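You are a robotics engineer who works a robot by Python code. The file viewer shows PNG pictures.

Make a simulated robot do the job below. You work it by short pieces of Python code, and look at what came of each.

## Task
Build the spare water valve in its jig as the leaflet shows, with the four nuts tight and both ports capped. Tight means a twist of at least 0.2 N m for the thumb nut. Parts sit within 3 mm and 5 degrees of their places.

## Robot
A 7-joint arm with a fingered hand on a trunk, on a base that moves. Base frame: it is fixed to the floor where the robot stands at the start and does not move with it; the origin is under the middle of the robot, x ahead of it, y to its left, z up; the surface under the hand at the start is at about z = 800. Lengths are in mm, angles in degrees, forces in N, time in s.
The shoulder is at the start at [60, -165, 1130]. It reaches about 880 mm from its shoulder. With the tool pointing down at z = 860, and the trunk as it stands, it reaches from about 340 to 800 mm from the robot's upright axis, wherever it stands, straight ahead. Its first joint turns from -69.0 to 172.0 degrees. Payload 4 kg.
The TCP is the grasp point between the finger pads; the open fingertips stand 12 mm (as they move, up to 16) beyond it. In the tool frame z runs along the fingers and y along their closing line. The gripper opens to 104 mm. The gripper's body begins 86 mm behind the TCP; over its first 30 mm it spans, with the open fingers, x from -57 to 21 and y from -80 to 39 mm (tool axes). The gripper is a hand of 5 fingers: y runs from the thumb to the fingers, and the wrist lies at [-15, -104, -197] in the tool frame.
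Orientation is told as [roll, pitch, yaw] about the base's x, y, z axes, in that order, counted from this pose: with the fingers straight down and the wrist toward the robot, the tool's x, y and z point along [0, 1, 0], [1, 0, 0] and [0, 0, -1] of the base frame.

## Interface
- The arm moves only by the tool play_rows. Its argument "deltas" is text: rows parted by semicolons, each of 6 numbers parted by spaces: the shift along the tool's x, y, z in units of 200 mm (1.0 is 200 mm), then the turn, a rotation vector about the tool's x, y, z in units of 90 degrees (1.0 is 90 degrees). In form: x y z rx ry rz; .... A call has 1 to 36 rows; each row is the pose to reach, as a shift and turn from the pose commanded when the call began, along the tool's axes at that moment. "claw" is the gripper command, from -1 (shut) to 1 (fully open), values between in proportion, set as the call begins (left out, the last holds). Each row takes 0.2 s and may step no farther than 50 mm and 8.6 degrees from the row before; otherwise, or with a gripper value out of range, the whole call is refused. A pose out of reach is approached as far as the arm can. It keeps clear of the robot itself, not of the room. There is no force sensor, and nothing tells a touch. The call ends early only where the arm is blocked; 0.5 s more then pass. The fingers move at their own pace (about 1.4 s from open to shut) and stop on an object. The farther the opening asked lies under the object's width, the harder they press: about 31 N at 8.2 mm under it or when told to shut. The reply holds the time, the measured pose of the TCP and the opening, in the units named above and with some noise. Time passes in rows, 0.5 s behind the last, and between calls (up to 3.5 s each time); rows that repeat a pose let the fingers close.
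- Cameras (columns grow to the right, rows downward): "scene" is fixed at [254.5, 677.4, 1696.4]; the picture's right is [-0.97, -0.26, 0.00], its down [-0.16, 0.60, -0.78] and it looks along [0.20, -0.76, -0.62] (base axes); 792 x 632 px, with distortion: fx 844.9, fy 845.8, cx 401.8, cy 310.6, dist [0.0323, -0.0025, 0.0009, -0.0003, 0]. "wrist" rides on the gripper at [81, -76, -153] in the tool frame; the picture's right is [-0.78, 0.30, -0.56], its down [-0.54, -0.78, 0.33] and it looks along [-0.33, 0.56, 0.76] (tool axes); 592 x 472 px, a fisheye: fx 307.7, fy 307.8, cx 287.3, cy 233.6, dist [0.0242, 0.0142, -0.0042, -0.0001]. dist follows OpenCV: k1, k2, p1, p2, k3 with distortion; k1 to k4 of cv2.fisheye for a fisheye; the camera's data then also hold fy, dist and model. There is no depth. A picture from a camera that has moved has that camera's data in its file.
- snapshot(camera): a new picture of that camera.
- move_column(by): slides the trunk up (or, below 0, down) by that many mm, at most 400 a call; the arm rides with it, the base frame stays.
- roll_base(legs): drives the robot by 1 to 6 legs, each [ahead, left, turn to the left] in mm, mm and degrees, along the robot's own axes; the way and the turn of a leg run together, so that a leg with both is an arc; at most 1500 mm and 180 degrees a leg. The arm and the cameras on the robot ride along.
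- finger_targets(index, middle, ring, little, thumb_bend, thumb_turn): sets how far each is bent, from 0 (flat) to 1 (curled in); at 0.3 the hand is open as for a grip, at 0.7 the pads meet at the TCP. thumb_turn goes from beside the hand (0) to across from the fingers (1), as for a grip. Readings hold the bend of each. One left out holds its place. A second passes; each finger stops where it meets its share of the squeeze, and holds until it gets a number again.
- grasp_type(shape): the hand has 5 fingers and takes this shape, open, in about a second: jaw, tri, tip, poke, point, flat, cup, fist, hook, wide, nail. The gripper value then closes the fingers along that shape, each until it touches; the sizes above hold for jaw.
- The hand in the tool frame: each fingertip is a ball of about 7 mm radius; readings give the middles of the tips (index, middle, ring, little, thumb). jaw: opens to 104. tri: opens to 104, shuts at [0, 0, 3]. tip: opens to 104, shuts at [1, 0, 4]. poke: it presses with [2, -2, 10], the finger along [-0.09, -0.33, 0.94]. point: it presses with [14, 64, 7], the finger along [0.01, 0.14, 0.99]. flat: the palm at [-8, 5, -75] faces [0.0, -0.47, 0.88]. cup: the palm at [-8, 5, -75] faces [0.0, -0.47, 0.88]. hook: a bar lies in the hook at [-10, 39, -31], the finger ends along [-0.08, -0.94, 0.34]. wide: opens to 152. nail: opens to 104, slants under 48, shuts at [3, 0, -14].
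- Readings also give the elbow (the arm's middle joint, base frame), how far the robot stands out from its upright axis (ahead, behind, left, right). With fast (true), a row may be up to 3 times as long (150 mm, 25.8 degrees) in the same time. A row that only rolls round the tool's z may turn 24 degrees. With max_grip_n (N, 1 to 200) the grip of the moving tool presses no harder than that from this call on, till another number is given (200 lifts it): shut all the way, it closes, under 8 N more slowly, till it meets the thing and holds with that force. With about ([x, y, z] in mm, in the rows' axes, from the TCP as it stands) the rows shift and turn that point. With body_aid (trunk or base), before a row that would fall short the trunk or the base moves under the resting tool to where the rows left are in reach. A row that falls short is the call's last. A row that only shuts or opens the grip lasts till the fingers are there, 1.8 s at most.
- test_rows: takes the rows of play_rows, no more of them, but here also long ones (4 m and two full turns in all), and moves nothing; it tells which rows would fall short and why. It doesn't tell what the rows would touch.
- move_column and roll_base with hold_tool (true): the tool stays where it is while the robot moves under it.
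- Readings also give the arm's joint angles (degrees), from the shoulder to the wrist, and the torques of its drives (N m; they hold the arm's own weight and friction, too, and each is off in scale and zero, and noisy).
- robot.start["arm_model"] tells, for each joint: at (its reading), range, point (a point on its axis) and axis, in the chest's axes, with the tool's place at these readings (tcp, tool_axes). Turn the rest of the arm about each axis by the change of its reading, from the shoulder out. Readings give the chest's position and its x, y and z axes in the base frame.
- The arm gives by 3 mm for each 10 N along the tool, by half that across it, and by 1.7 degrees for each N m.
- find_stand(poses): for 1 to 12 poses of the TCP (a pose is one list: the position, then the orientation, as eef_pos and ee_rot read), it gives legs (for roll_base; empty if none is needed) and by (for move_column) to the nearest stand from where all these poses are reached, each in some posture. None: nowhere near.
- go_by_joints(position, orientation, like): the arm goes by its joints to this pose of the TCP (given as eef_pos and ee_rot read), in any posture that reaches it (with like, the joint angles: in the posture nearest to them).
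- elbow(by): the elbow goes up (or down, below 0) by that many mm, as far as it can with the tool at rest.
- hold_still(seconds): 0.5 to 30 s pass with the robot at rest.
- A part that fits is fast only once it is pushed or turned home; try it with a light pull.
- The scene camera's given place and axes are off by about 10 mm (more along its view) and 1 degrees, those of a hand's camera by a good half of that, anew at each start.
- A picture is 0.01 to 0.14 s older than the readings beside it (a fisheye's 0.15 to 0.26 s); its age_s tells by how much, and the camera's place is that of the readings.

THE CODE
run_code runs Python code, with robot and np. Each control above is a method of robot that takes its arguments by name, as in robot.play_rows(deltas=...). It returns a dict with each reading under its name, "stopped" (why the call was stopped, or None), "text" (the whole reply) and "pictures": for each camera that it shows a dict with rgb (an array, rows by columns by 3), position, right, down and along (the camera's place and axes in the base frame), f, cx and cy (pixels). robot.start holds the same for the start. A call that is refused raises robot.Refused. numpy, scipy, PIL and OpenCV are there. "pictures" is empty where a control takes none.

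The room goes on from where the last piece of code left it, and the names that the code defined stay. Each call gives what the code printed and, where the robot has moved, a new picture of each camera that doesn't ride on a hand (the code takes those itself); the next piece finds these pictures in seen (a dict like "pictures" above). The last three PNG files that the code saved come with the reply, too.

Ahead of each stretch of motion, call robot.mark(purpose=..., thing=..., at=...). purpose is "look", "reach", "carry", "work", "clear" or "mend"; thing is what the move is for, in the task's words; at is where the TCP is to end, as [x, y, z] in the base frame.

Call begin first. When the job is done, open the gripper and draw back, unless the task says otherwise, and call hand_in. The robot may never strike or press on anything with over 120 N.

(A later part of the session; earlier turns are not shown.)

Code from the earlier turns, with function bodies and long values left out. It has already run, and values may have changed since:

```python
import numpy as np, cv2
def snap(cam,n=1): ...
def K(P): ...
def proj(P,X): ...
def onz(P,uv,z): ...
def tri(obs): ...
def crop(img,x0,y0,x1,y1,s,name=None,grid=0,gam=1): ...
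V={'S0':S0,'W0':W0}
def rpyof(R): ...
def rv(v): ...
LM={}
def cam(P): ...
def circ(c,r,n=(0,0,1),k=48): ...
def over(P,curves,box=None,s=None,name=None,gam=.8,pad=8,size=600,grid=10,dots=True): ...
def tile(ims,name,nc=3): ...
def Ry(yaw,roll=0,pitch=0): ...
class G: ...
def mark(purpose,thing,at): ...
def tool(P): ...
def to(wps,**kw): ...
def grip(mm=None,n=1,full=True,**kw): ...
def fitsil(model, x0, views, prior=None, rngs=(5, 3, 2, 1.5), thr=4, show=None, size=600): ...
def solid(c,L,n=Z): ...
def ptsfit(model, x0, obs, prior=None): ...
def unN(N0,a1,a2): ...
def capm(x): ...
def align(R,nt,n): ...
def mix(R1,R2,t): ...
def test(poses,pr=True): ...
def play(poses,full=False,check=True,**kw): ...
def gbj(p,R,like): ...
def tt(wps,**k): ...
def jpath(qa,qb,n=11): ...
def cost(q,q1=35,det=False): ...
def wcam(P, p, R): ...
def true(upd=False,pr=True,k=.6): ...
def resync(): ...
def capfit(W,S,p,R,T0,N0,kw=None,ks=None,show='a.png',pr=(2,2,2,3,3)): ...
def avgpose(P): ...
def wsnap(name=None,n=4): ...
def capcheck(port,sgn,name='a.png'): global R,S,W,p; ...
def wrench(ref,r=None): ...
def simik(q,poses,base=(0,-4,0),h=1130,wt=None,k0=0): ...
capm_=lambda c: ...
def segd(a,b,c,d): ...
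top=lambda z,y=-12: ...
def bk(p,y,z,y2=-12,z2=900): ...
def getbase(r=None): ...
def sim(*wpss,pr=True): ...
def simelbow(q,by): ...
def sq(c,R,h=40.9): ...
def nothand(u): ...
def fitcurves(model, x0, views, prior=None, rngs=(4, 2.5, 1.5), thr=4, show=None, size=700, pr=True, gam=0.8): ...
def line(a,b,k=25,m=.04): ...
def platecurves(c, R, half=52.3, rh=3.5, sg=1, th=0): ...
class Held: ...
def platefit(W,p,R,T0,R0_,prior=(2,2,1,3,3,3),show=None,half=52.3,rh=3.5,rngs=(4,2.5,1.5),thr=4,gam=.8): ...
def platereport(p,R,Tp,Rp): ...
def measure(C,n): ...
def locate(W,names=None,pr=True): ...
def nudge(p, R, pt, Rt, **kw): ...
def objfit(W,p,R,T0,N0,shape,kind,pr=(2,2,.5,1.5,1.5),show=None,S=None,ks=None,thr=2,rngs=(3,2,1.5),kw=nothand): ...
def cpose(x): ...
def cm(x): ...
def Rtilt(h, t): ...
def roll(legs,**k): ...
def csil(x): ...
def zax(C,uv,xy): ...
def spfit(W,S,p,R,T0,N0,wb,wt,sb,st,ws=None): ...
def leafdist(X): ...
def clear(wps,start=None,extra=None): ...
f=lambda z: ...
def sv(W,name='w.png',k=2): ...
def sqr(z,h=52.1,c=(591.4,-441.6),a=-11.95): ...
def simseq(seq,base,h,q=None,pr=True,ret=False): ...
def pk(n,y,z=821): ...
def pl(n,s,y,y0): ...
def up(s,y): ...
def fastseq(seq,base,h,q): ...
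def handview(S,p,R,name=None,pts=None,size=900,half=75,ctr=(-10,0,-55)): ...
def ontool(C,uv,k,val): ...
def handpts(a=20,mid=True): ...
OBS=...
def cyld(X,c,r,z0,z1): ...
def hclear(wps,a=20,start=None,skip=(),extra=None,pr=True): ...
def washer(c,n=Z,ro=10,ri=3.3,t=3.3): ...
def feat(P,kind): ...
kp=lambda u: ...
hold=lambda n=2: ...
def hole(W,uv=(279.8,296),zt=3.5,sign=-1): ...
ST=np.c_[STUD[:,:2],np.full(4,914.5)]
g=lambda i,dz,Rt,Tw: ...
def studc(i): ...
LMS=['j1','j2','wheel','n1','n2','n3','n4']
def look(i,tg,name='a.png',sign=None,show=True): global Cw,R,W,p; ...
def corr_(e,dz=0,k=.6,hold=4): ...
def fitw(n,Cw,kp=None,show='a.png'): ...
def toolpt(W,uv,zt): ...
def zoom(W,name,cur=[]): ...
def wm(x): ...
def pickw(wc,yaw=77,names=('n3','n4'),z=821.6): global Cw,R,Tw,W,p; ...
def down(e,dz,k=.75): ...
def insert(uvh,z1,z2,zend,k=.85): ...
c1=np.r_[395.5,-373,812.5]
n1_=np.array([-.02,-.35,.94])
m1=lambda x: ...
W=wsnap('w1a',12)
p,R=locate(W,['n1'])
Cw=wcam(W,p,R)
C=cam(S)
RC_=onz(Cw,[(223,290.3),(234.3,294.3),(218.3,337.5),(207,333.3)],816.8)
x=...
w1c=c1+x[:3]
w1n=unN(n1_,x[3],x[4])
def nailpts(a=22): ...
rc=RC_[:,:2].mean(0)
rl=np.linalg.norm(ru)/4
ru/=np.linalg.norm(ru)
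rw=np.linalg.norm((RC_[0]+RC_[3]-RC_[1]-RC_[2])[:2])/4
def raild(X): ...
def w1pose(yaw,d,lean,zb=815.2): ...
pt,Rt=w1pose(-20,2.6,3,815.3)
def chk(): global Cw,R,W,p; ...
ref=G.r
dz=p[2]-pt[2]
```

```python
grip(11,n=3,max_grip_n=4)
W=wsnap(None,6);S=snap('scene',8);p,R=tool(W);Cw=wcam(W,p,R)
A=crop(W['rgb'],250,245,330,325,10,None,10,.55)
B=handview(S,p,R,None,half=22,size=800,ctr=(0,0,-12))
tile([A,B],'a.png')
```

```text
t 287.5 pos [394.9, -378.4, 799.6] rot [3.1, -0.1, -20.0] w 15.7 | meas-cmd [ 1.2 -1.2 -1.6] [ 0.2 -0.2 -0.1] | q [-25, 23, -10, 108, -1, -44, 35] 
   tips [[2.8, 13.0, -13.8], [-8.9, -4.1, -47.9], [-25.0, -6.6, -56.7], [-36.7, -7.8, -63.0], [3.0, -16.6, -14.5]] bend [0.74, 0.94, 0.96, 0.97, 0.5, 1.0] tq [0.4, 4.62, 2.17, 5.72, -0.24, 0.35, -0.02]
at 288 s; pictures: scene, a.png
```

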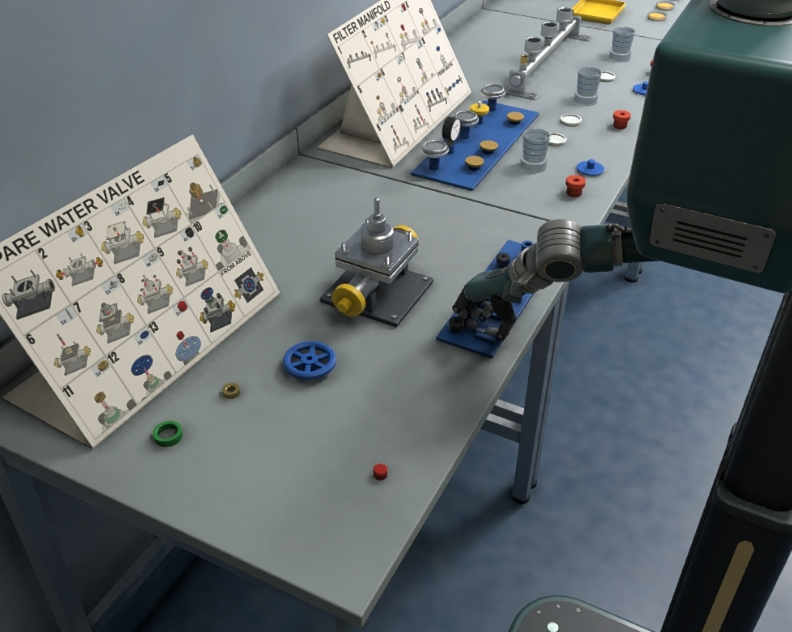

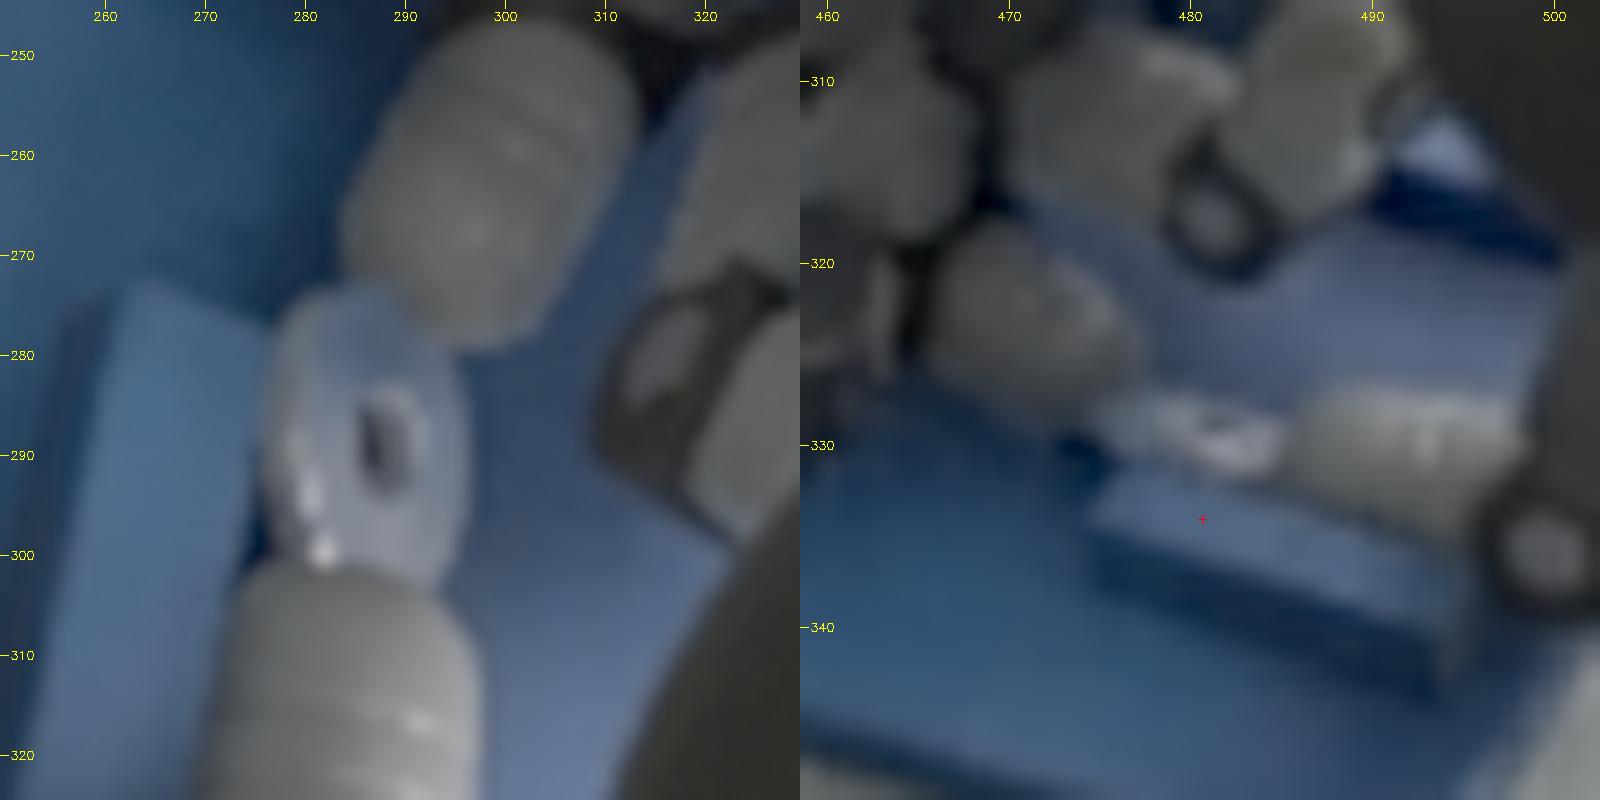

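```python
mark('carry','washer',[543,-473,898])
xs=Ry(-20)[:,0]
play([(G.cp-xs*a+[0,0,z],G.cR) for a,z in ((.5,2),(3,5),(7,7),(10,8),(10,8),(10,8),(10,8),(10,8))],full=True)
W=wsnap(None,6);S=snap('scene',8);p,R=locate(W,['n1']);Cw=wcam(W,p,R)
A=crop(W['rgb'],250,245,330,325,10,None,10,.55)
B=handview(S,p,R,None,half=22,size=800,ctr=(0,0,-12))
tile([A,B],'a.png')
```

```text
t 289.3 pos [391.3, -387.6, 807.9] rot [3.1, 0.0, -20.0] w 12.2 | meas-cmd [ 1.  -1.  -1.3] [ 0.2 -0.1 -0.1] | q [-26, 25, -9, 109, 0, -44, 34] 
   tips [[3.8, 12.3, -13.4], [-9.1, -4.0, -52.6], [-25.4, -6.0, -61.5], [-36.6, -7.1, -66.9], [1.9, -14.8, -14.7]] bend [0.74, 0.97, 0.99, 1.0, 0.5, 1.0] tq [0.75, 5.45, 2.79, 6.9, -0.28, 0.59, -0.01]
  locate ['n1'] [-0.16 -0.28  0.05  0.   -0.   -0.  ] res 0.06
at 289 s; pictures: scene, a.png
```

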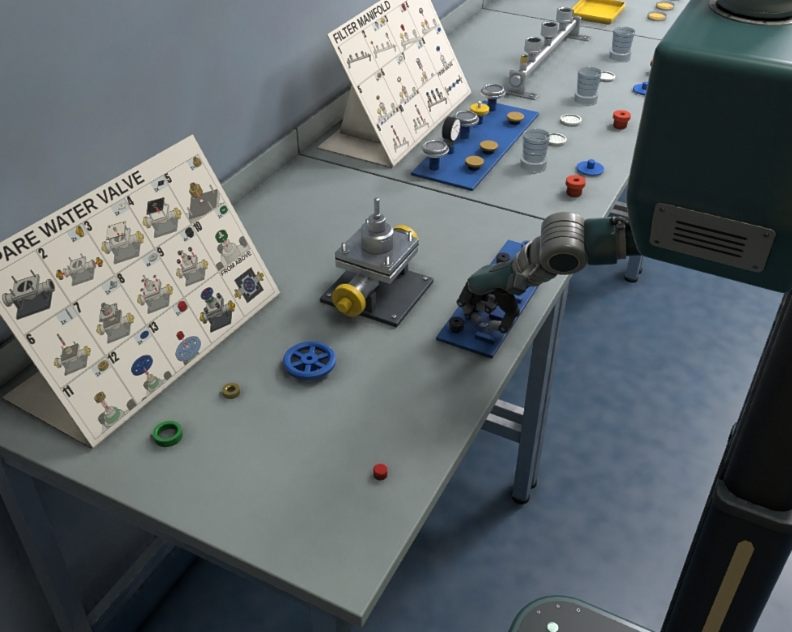

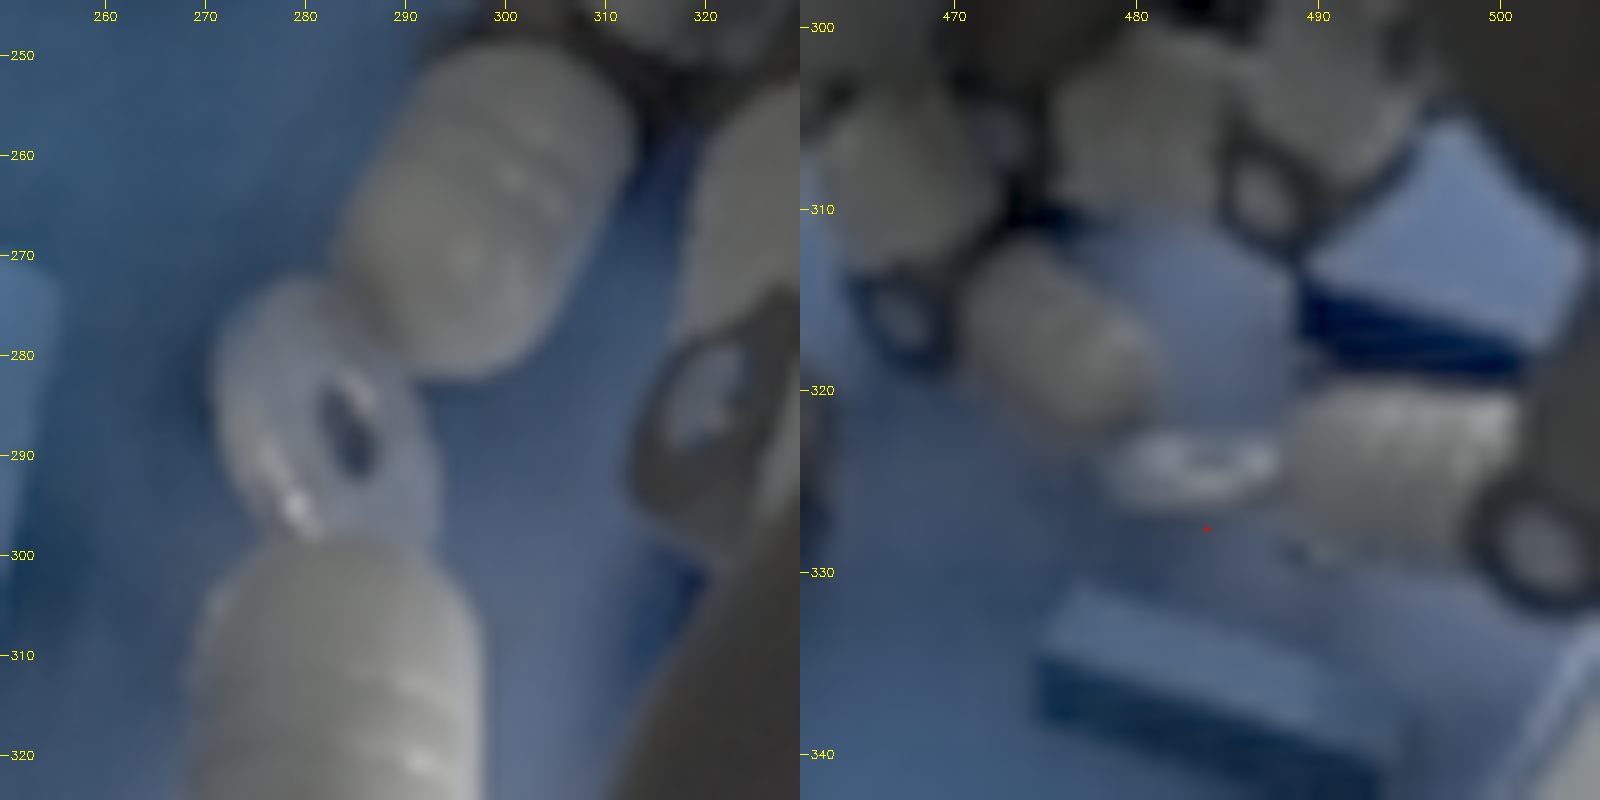

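```python
mark('mend','washer',[390,-389,801])
G.op=p-G.cp; G.oR=R@G.cR.T
Rt=Ry(-20)@rv([0,-3,0]);mid=p+R@np.r_[2.3,-.4,-14.2];mid2=np.r_[mid[:2]-2*xs[:2],817.0];pt=mid2-Rt@np.r_[2.3,-.4,-14.2]
H,r_,n_=nailpts(22);X=pt+H@Rt.T;print([round((cyld(X,*OBS[k])-r_).min(),1) for k in ('n1','n2')],(raild(X)-r_).min())
to([(pt,Rt)],v=4,w=3)
grip(29,n=3,max_grip_n=4)
W=wsnap(None,6);S=snap('scene',8);p,R=locate(W,['n1']);Cw=wcam(W,p,R)
A=crop(W['rgb'],240,245,330,335,9,None,10,.55)
B=handview(S,p,R,None,half=22,size=800,ctr=(0,0,-12))
tile([A,B],'a.png')
```

```text
[np.float64(12.3), np.float64(8.0)] 12.683918904262494
t 290.6 pos [390.6, -391.5, 804.7] rot [-3.1, 0.0, -20.0] w 11.0 | meas-cmd [ 1.5 -1.6  0.1] [ 0.1 -0.2 -0.1] | q [-25, 22, -10, 109, -7, -48, 34] 
t 292.1 pos [390.4, -391.2, 804.6] rot [-3.1, 0.0, -20.0] w 30.3 | meas-cmd [ 1.3 -1.3 -0. ] [ 0.1 -0.2 -0.1] | q [-25, 22, -10, 109, -7, -48, 34] 
   tips [[1.8, 22.4, -14.7], [-9.1, -4.2, -48.1], [-25.9, -7.2, -55.9], [-35.9, -7.9, -62.5], [1.9, -23.0, -14.6]] bend [0.7, 0.93, 0.95, 0.96, 0.5, 1.0] tq [1.15, 4.96, 2.78, 7.53, -0.35, 0.5, -0.01]
  locate ['n1'] [-0.29 -0.45  0.11  0.   -0.   -0.  ] res 0.09
at 292 s; pictures: scene, a.png
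```

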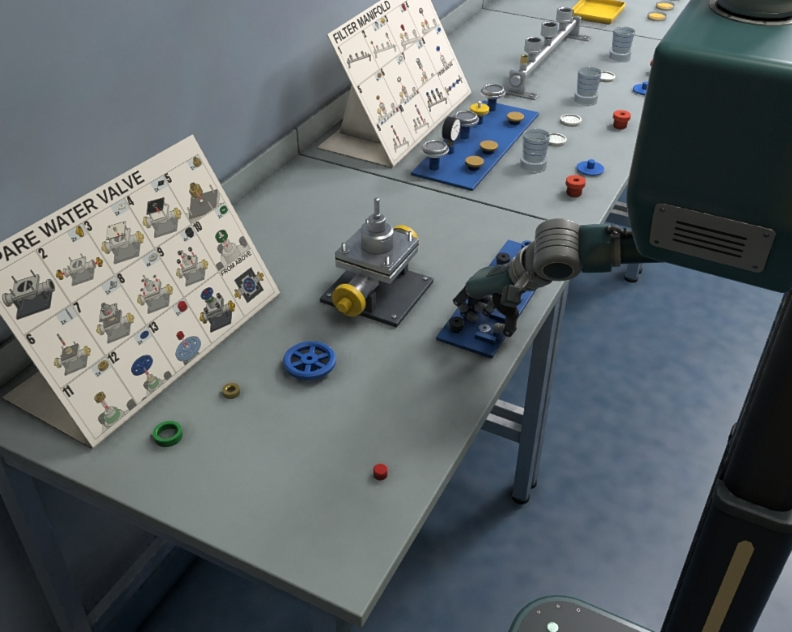

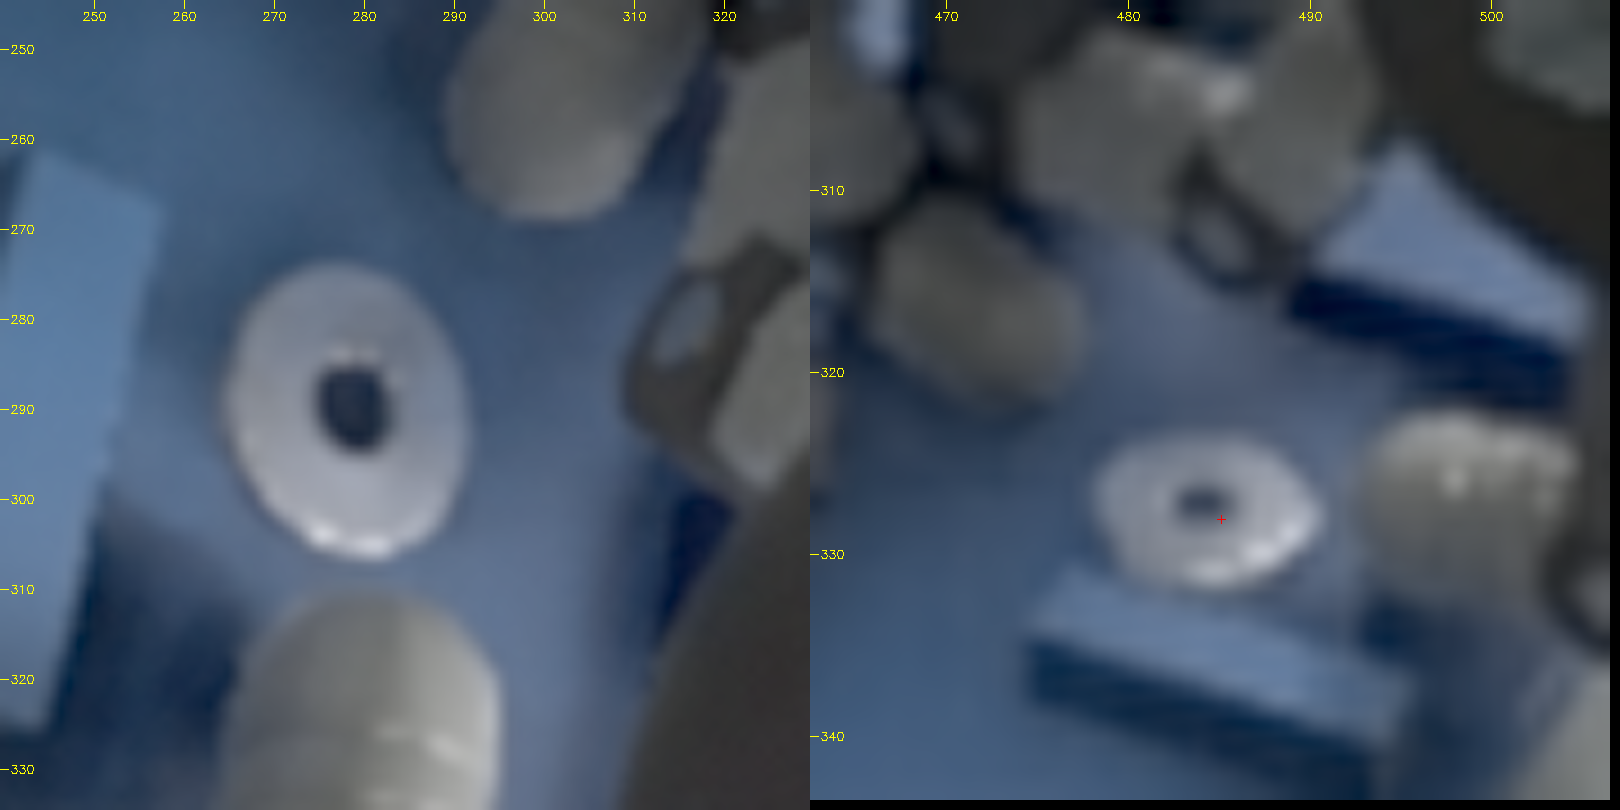

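```python
LM['w1']=np.r_[393,-386,809.6];LM['w1']=onz(Cw,(278.3,290),808.5)[0]+[0,0,1.1]
wc=fitw('w1',Cw,None,None);print(wc,R.T@(wc-p))
mark('reach','washer',[wc[0],wc[1],799])
G.op=p-G.cp; G.oR=R@G.cR.T
Rt=Ry(-18);pt=np.r_[wc[:2],813.6]-Rt@np.r_[2.5,-.4,-14.5]
H,r_,n_=nailpts(22);X=pt+H@Rt.T;print(pt,[round((cyld(X,*OBS[k])-r_).min(),1) for k in ('n1','n2')],(raild(X)-r_).min())
ref=G.r
to([(pt+[0,0,4],Rt),(pt,Rt)],v=2.5,w=2,hold=3,full=True);print(wrench(ref))
W=wsnap(None,6);S=snap('scene',8);p,R=locate(W,['n1']);Cw=wcam(W,p,R);wc=fitw('w1',Cw,None,None);print(p,R.T@(wc-p))
A=crop(W['rgb'],240,245,330,335,9,None,10,.55)
B=handview(S,p,R,None,half=22,size=800,ctr=(0,0,-12))
tile([A,B],'a.png')
```

```text
fit [ 0.03 -0.04] [(74, 0.37)]
[ 391.45 -385.78  809.6 ] [ 4.76 -0.38 -5.94]
[ 391.05 -388.28  799.1 ] [np.float64(10.1), np.float64(2.7)] 12.296466983976142
t 293.8 pos [393.0, -388.2, 800.9] rot [0.1, -0.4, -18.1] w 29.4 | meas-cmd [ 2.9 -0.7  1.1] [ 0.1 -0.6 -0.2] | q [-25, 24, -10, 108, -2, -44, 33] 
   tips [[1.8, 22.4, -14.7], [-9.1, -4.2, -48.1], [-24.5, -7.4, -54.7], [-35.9, -7.9, -62.5], [1.3, -21.8, -14.7]] bend [0.71, 0.93, 0.95, 0.96, 0.5, 1.0] tq [-0.16, 5.2, 2.22, 5.91, -0.11, 0.22, -0.06]
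(array([ 0.4,  0.4, -4.5]), array([ 0.03, -0.01,  0.05]))
  locate ['n1'] [-0.05 -0.15  0.06  0.   -0.   -0.  ] res 0.03
  fit [0.32 0.28] [(74, 0.31)]
[ 392.25 -387.63  800.58] [ 1.91 -1.1  -9.02]
at 294 s; pictures: scene, a.png
```

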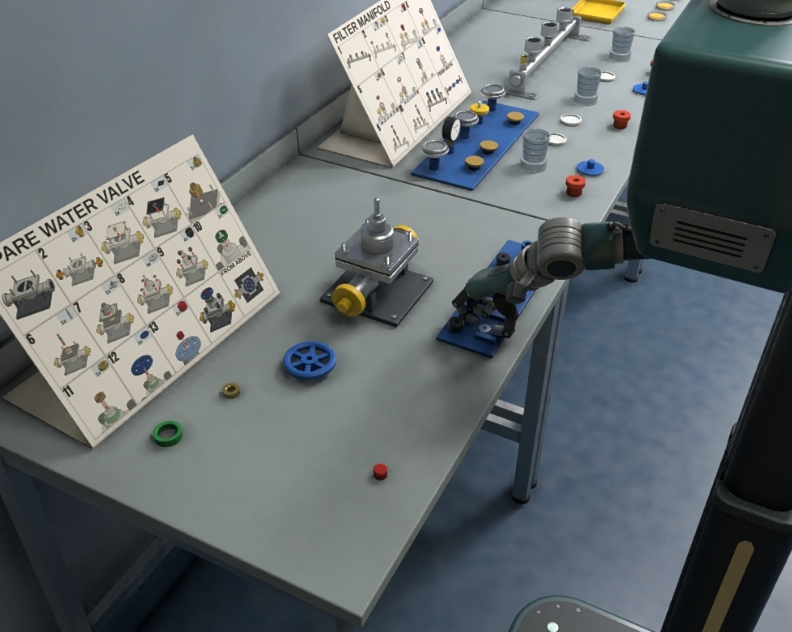

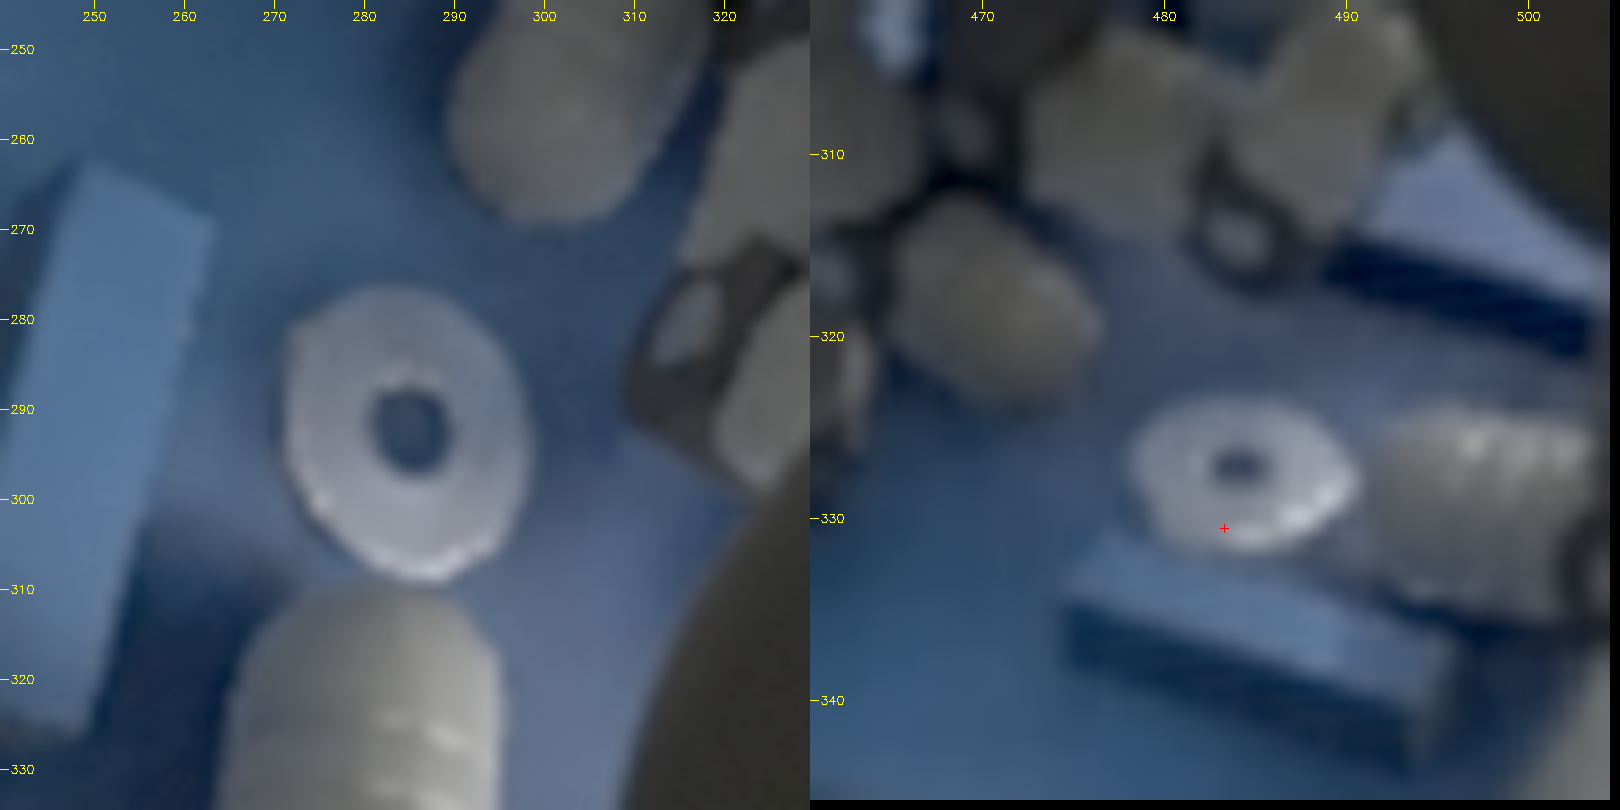

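```python
grip(None,n=2,max_grip_n=5)
W1=wsnap(None,4)
mark('carry','washer',[543,-473,892])
play([(G.cp+[0,0,z],G.cR) for z in (5,13,16,16,16,16)],full=True)
W=wsnap(None,6);S=snap('scene',8);p,R=locate(W,['n1']);Cw=wcam(W,p,R)
A0=crop(W1['rgb'],250,255,320,325,9,None,10,.55)
A=crop(W['rgb'],250,255,320,325,9,None,10,.55)
B=handview(S,p,R,None,half=20,size=630,ctr=(0,0,-12))
tile([A0,A,B],'a.png')
```

```text
t 294.8 pos [392.8, -388.0, 801.2] rot [0.2, -0.3, -18.0] w 13.6 | meas-cmd [ 2.7 -0.5  1.4] [ 0.2 -0.5 -0.1] | q [-25, 24, -10, 108, -2, -44, 33] 
   tips [[2.1, 12.8, -14.4], [-9.1, -4.2, -48.1], [-24.5, -7.4, -54.7], [-35.9, -7.9, -62.5], [2.3, -15.9, -15.1]] bend [0.74, 0.93, 0.95, 0.96, 0.5, 1.0] tq [-0.34, 5.51, 2.33, 5.03, -0.02, -0.18, -0.08]
t 296.4 pos [391.3, -388.7, 814.7] rot [0.2, -0.1, -18.1] w 12.2 | meas-cmd [ 1.2 -1.2 -1.1] [ 0.3 -0.3 -0.2] | q [-26, 25, -10, 110, -1, -47, 33] 
   tips [[3.3, 12.8, -13.1], [-8.6, -2.8, -57.9], [-24.1, -6.5, -63.8], [-36.9, -5.8, -68.7], [2.4, -14.6, -14.8]] bend [0.74, 0.99, 1.0, 1.0, 0.5, 1.0] tq [0.95, 5.41, 2.84, 6.83, -0.33, 0.58, 0.01]
  locate ['n1'] [-0.09  0.01 -0.06 -0.    0.    0.  ] res 0.02
at 296 s; pictures: scene, a.png
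```

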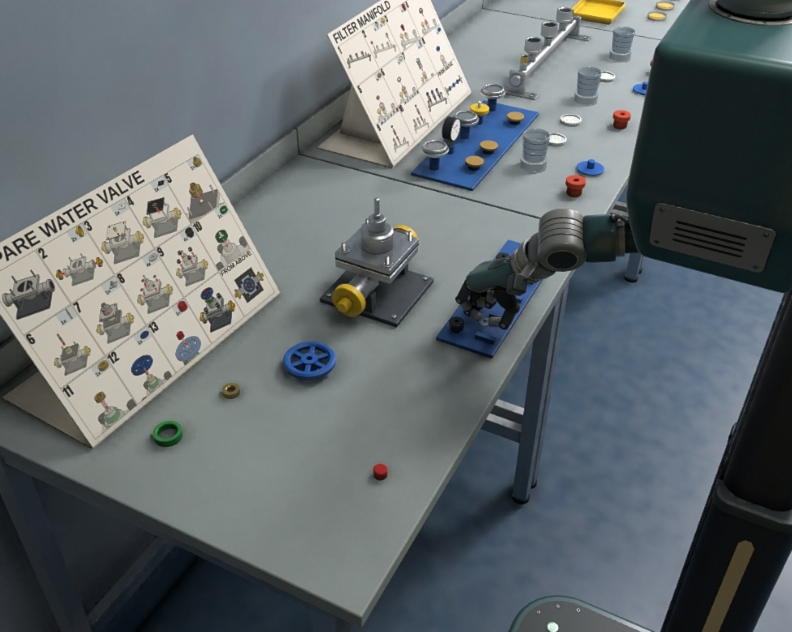

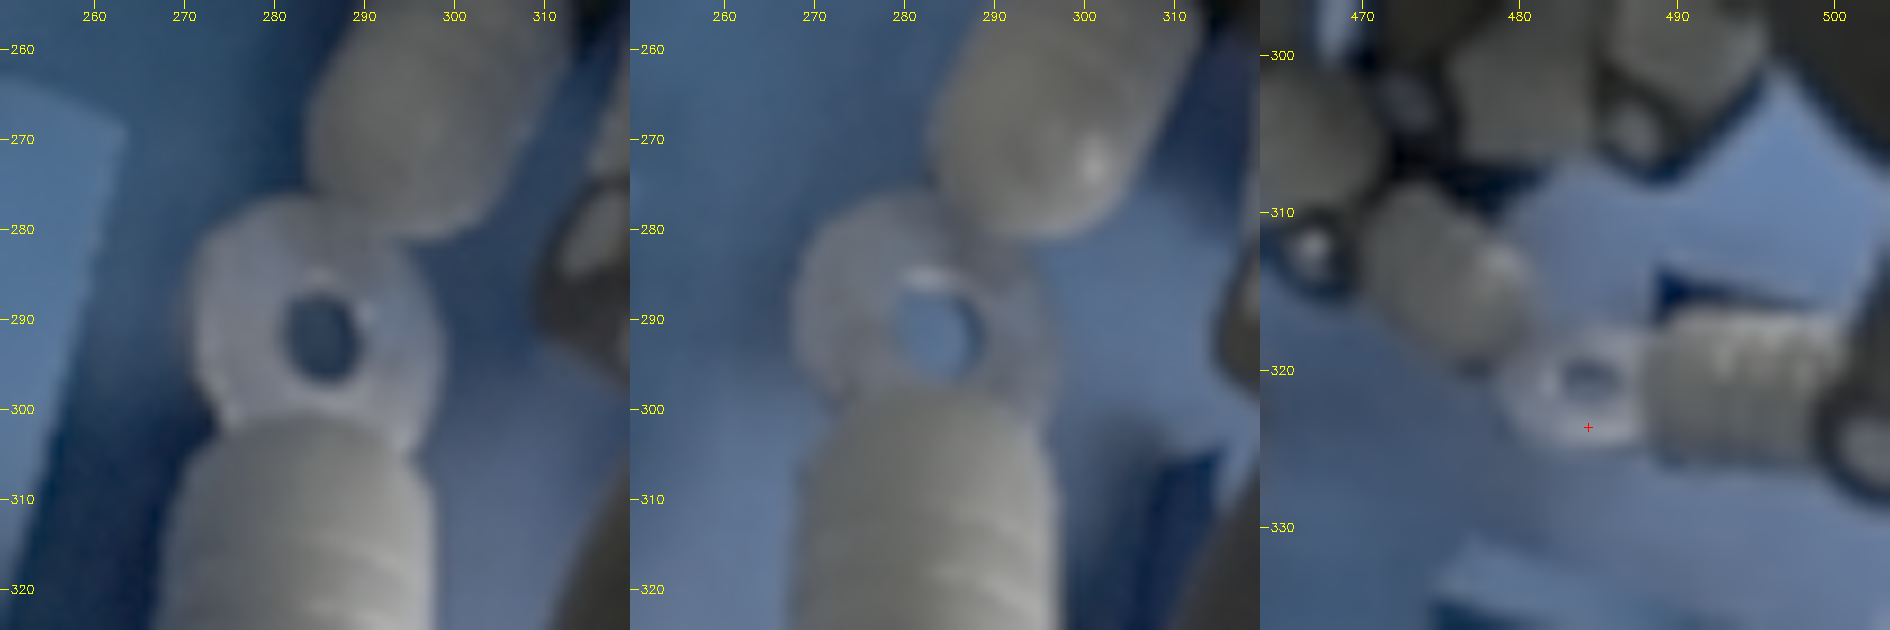

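```python
Tw=toolpt(W,(283.3,291.2),-7.5);print(Tw)
G.op=np.array([1,-1,-.8]);G.oR=np.eye(3)
Rt=Ry(-27)
wps=[(np.r_[392,-390,850],Ry(-18)),(np.r_[480,-450,935],Ry(-24)),(g(2,42,Rt,Tw)+[-10,3,0],Rt),(g(2,36,Rt,Tw),Rt),(g(2,22,Rt,Tw),Rt)]
hp0=handpts;handpts=nailpts;hclear(wps,a=14);hclear([(g(2,-12,Rt,Tw),Rt)],a=19,start=wps[-1],skip=('NR',));handpts=hp0;sim(wps)
to(wps,v=36,w=7,hold=4,full=True)
W=wsnap('nr1',10);S=snap('scene',10);p,R=locate(W,LMS);Cw=wcam(W,p,R)
A=over(Cw,washer(p+R@(Tw-[0,0,1.15]),ro=9.4,t=2.3)+studc(2),box=(240,260,305,325),size=900,gam=.6);print(p+R@Tw-ST[2])
B=handview(S,p,R,None,pts=[circ(Tw,9.4)],half=16,size=900,ctr=(0,0,-8));tile([A,B],'a.png')
```

```text
[ 2.77 -0.74 -7.5 ]
  clearance [(np.float64(15.9), 'n1', 'ix', [391, -389, 823]), (np.float64(20.4), 'n2', 'ix', [391, -389, 823]), (np.float64(23.5), 'NR', 'th', [542, -476, 929])]
  clearance [(np.float64(16.5), 'dome', 'ix', [542, -476, 902]), (np.float64(20.4), 'neck', 'ix', [542, -476, 895]), (np.float64(20.5), 'dome2', 'ix', [542, -476, 902])]
  0      [4, 29, -8, 103, 12, -69, 31] margin j4 27  elbz 1080 sp 202 elb [125, -443, 1080]
t 299.7 pos [541.8, -474.2, 929.0] rot [0.1, -0.1, -27.2] w 11.7 | meas-cmd [ 0.4  0.7 -0.8] [ 0.  -0.1 -0.2] | q [3, 29, -8, 105, 11, -70, 31] 
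   tips [[2.9, 12.5, -14.4], [-8.6, -2.8, -57.9], [-25.0, -5.5, -64.1], [-36.9, -5.8, -68.7], [2.6, -15.3, -13.7]] bend [0.74, 0.99, 1.0, 1.0, 0.5, 1.0] tq [8.31, 7.86, 4.23, 7.28, -0.39, 0.55, 0.0]
  locate ['j1', 'j2', 'n1', 'n3', 'n4'] [ 1.29 -0.23  0.14 -0.01 -0.03  0.03] res 0.48
[ 0.37  1.03 22.03]
at 300 s; pictures: scene, a.png
```

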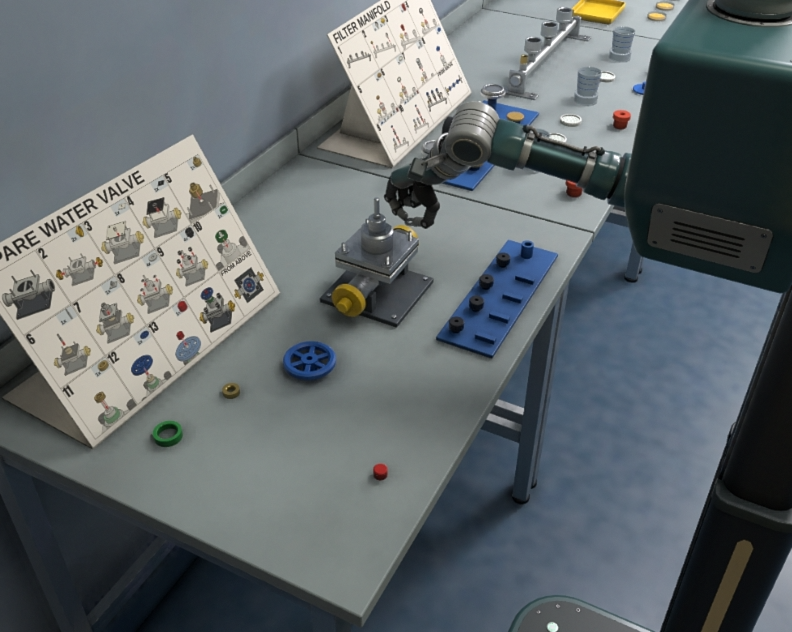

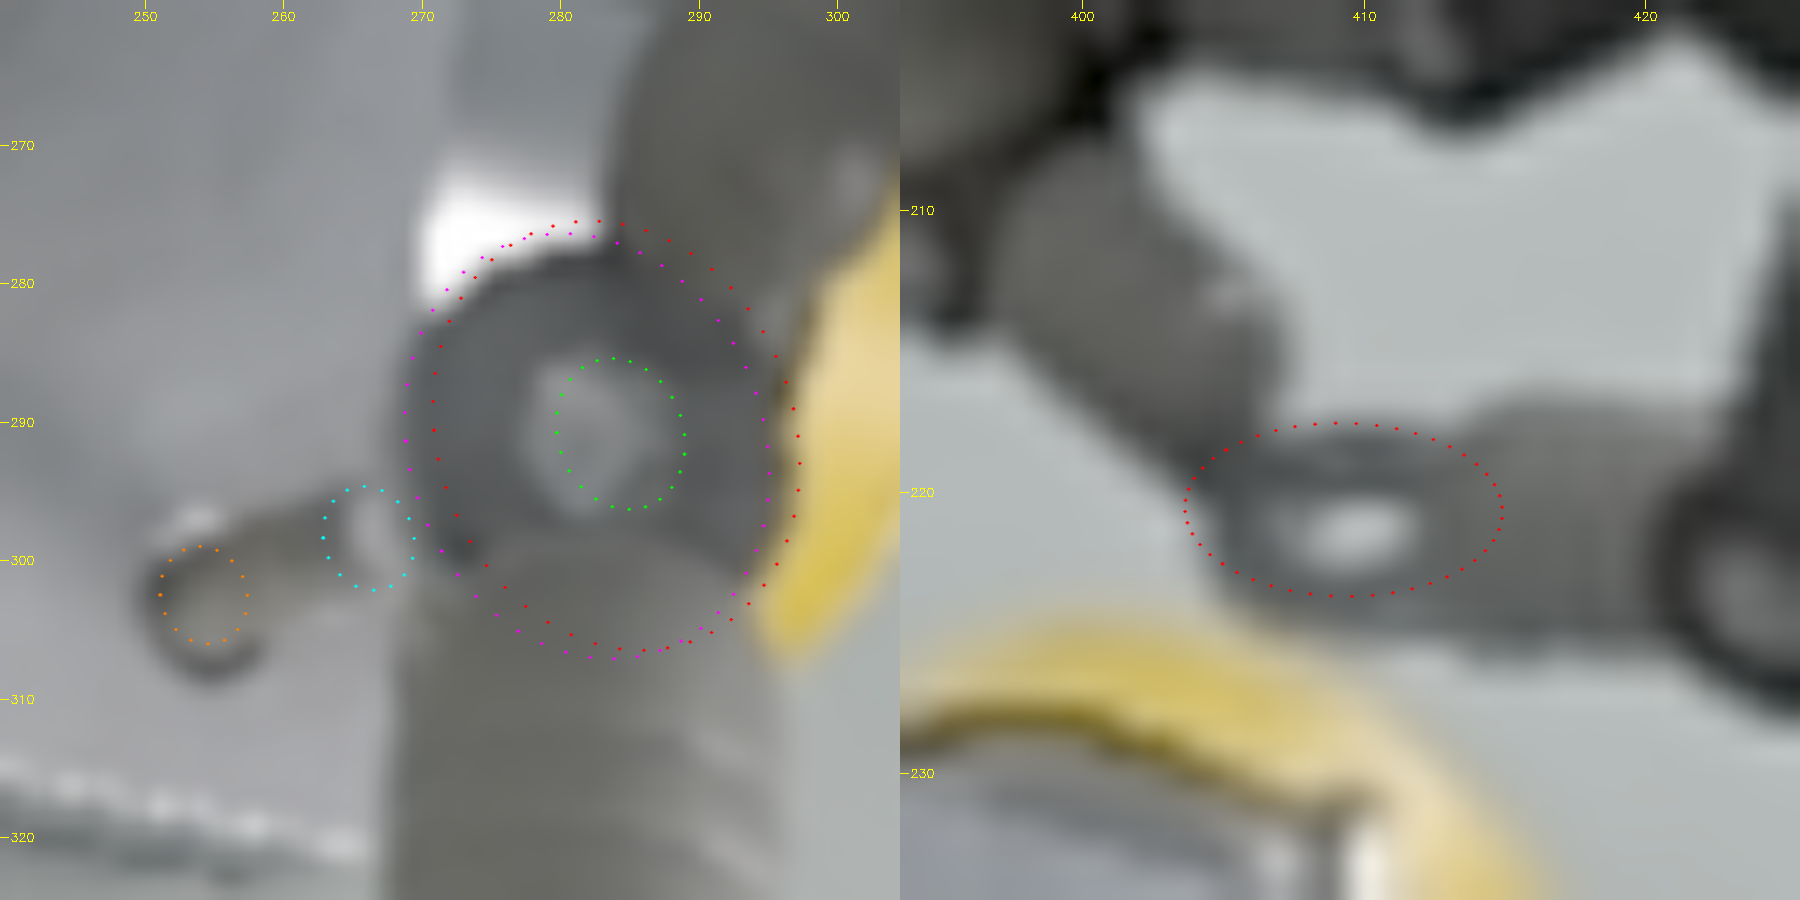

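```python
X,e_=tri([(Cw,(282.3,292.0)),(cam(S),(409.6,221.4))]);print(R.T@(X-p),e_)
tips=np.array(G.r['fingertips']);print(proj(cam(S),p+tips[[0,4]]@R.T))
zt=float(np.clip((R.T@(X-p))[2],-8,-6.3));Tw=toolpt(W,(282.3,292.0),zt);print(Tw)
tg=ST[2].copy();e=p+R@Tw-tg;print(e);down(e,e[2]-3.6)
look(2,tg,show=False);S=snap('scene',8)
A=zoom(W,None,[circ(p+R@Tw,3.4,k=16),circ(tg,2.7,k=16)])
B=over(cam(S),[circ(p+R@Tw,9.4),circ(tg,2.7,k=16),circ(tg-[0,0,16],2.7,k=16)],box=(396,216,426,246),size=810,gam=.7);tile([A,B],'a.png')
```

```text
[ 2.21 -0.79 -5.72] [np.float64(0.16416688511607466), np.float64(0.16416688511616392)]
[[403.4  214.16]
 [415.95 220.7 ]]
[ 2.61 -0.94 -6.3 ]
[ 0.12  0.98 20.83]
t 301.4 pos [541.4, -475.8, 913.0] rot [0.1, -0.1, -27.2] w 11.7 | meas-cmd [ 0.1 -0.1  0.4] [ 0.  -0.1 -0.2] | q [3, 28, -8, 102, 10, -67, 31] 
   tips [[2.7, 11.7, -12.4], [-8.6, -2.8, -57.9], [-25.0, -5.5, -64.1], [-36.9, -5.8, -68.7], [2.9, -15.3, -14.4]] bend [0.74, 0.99, 1.0, 1.0, 0.5, 1.0] tq [8.74, 7.62, 4.08, 7.04, -0.38, 0.49, 0.0]
  locate ['j1', 'j2', 'n1', 'n3', 'n4'] [ 0.53 -0.22  0.05 -0.01 -0.    0.05] res 0.42
washer - stud [-0.62  0.08  4.55]
at 301 s; pictures: scene, a.png
```

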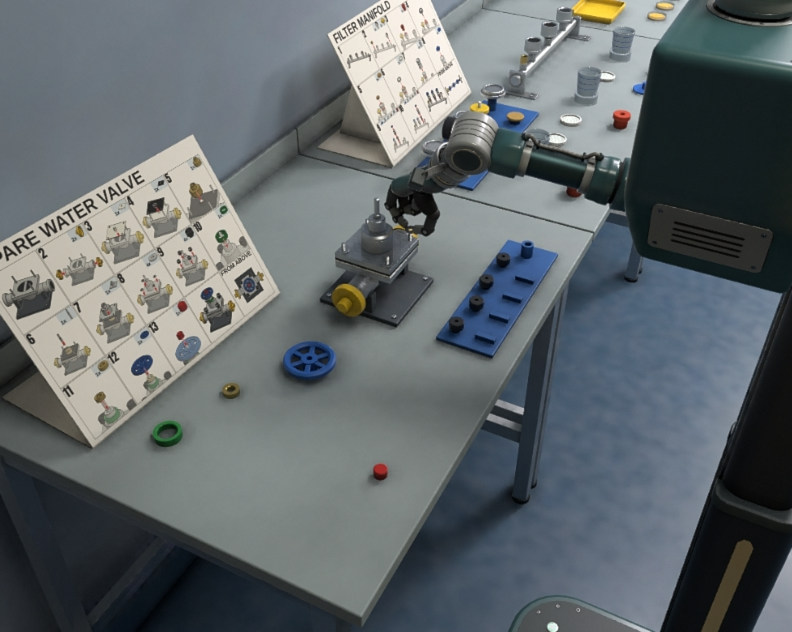

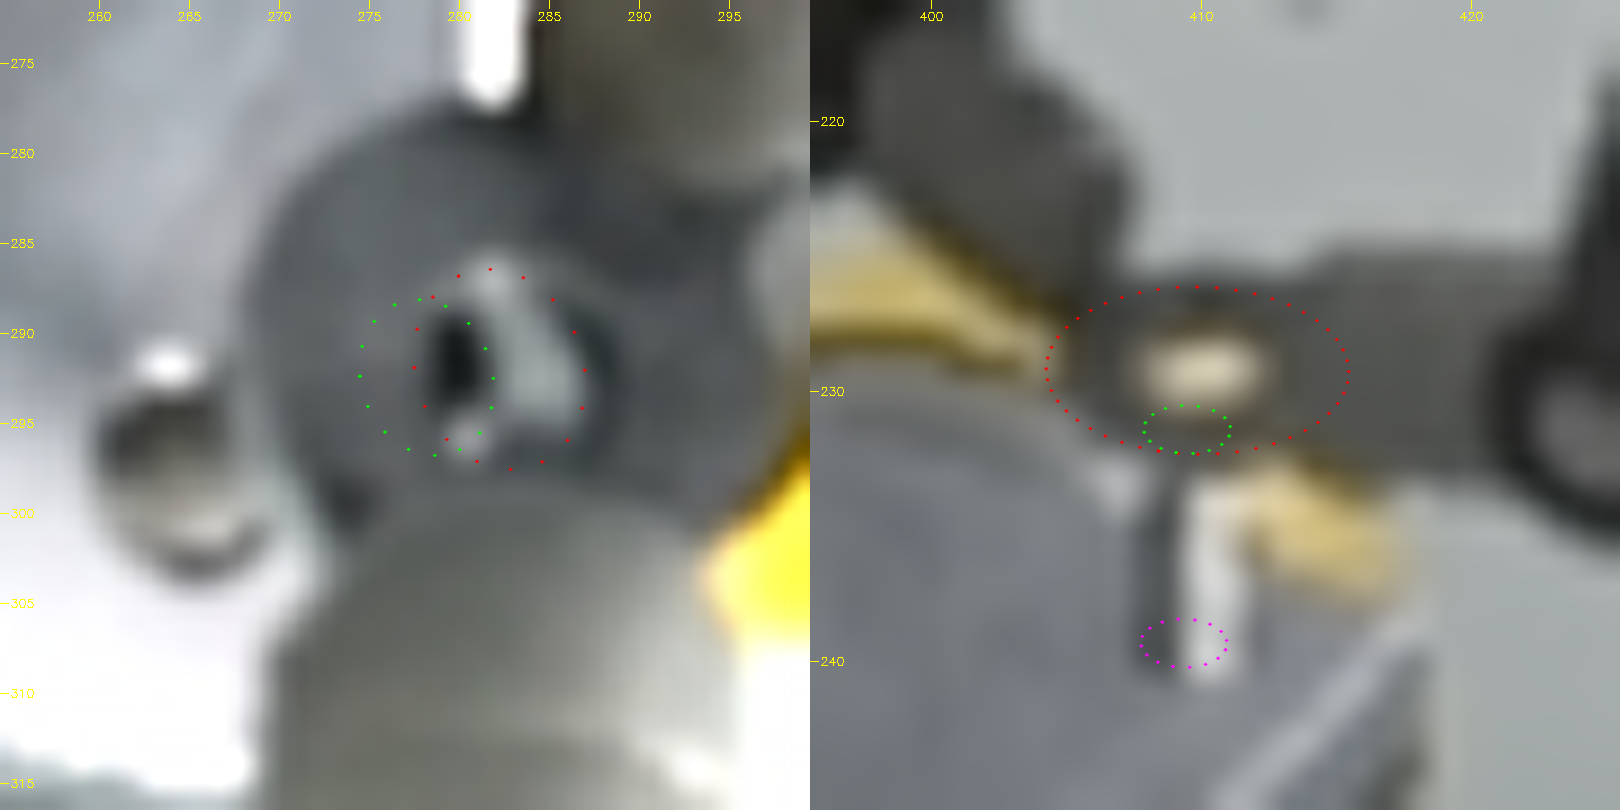

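```python
insert(np.array([282.5,291.8]),-5.9,-6.7,902.5)
look(2,tg,show=False);S=snap('scene',8)
A=zoom(W,None,[circ(p+R@Tw,3.4,k=16),circ(tg,2.7,k=16)])
B=over(cam(S),[circ(p+R@Tw,9.4),circ(tg,2.7,k=16)],box=(396,216,426,246),size=810,gam=.7);tile([A,B],'a.png')
```

```text
[ 2.32 -0.56 -5.9 ] [-0.41 -0.35  4.15] [ 2.73 -0.96 -6.7 ] [-0.57  0.19  4.95]
t 303.5 pos [542.3, -475.6, 901.9] rot [0.2, -0.1, -27.2] w 11.7 | meas-cmd [ 0.5  0.2 -0.4] [ 0.1 -0.2 -0.2] | q [3, 28, -9, 101, 10, -66, 31] 
   tips [[2.7, 11.7, -12.4], [-8.6, -2.8, -57.9], [-25.0, -5.5, -64.1], [-36.9, -5.8, -68.7], [2.9, -15.3, -14.4]] bend [0.74, 0.99, 1.0, 1.0, 0.5, 1.0] tq [8.21, 7.77, 4.56, 6.91, -0.41, 0.56, 0.02]
  locate ['j1', 'j2', 'n1', 'n3', 'n4'] [-0.04  0.06  0.45 -0.    0.03  0.04] res 0.40
washer - stud [-0.12  0.25 -5.89]
at 304 s; pictures: scene, a.png
```

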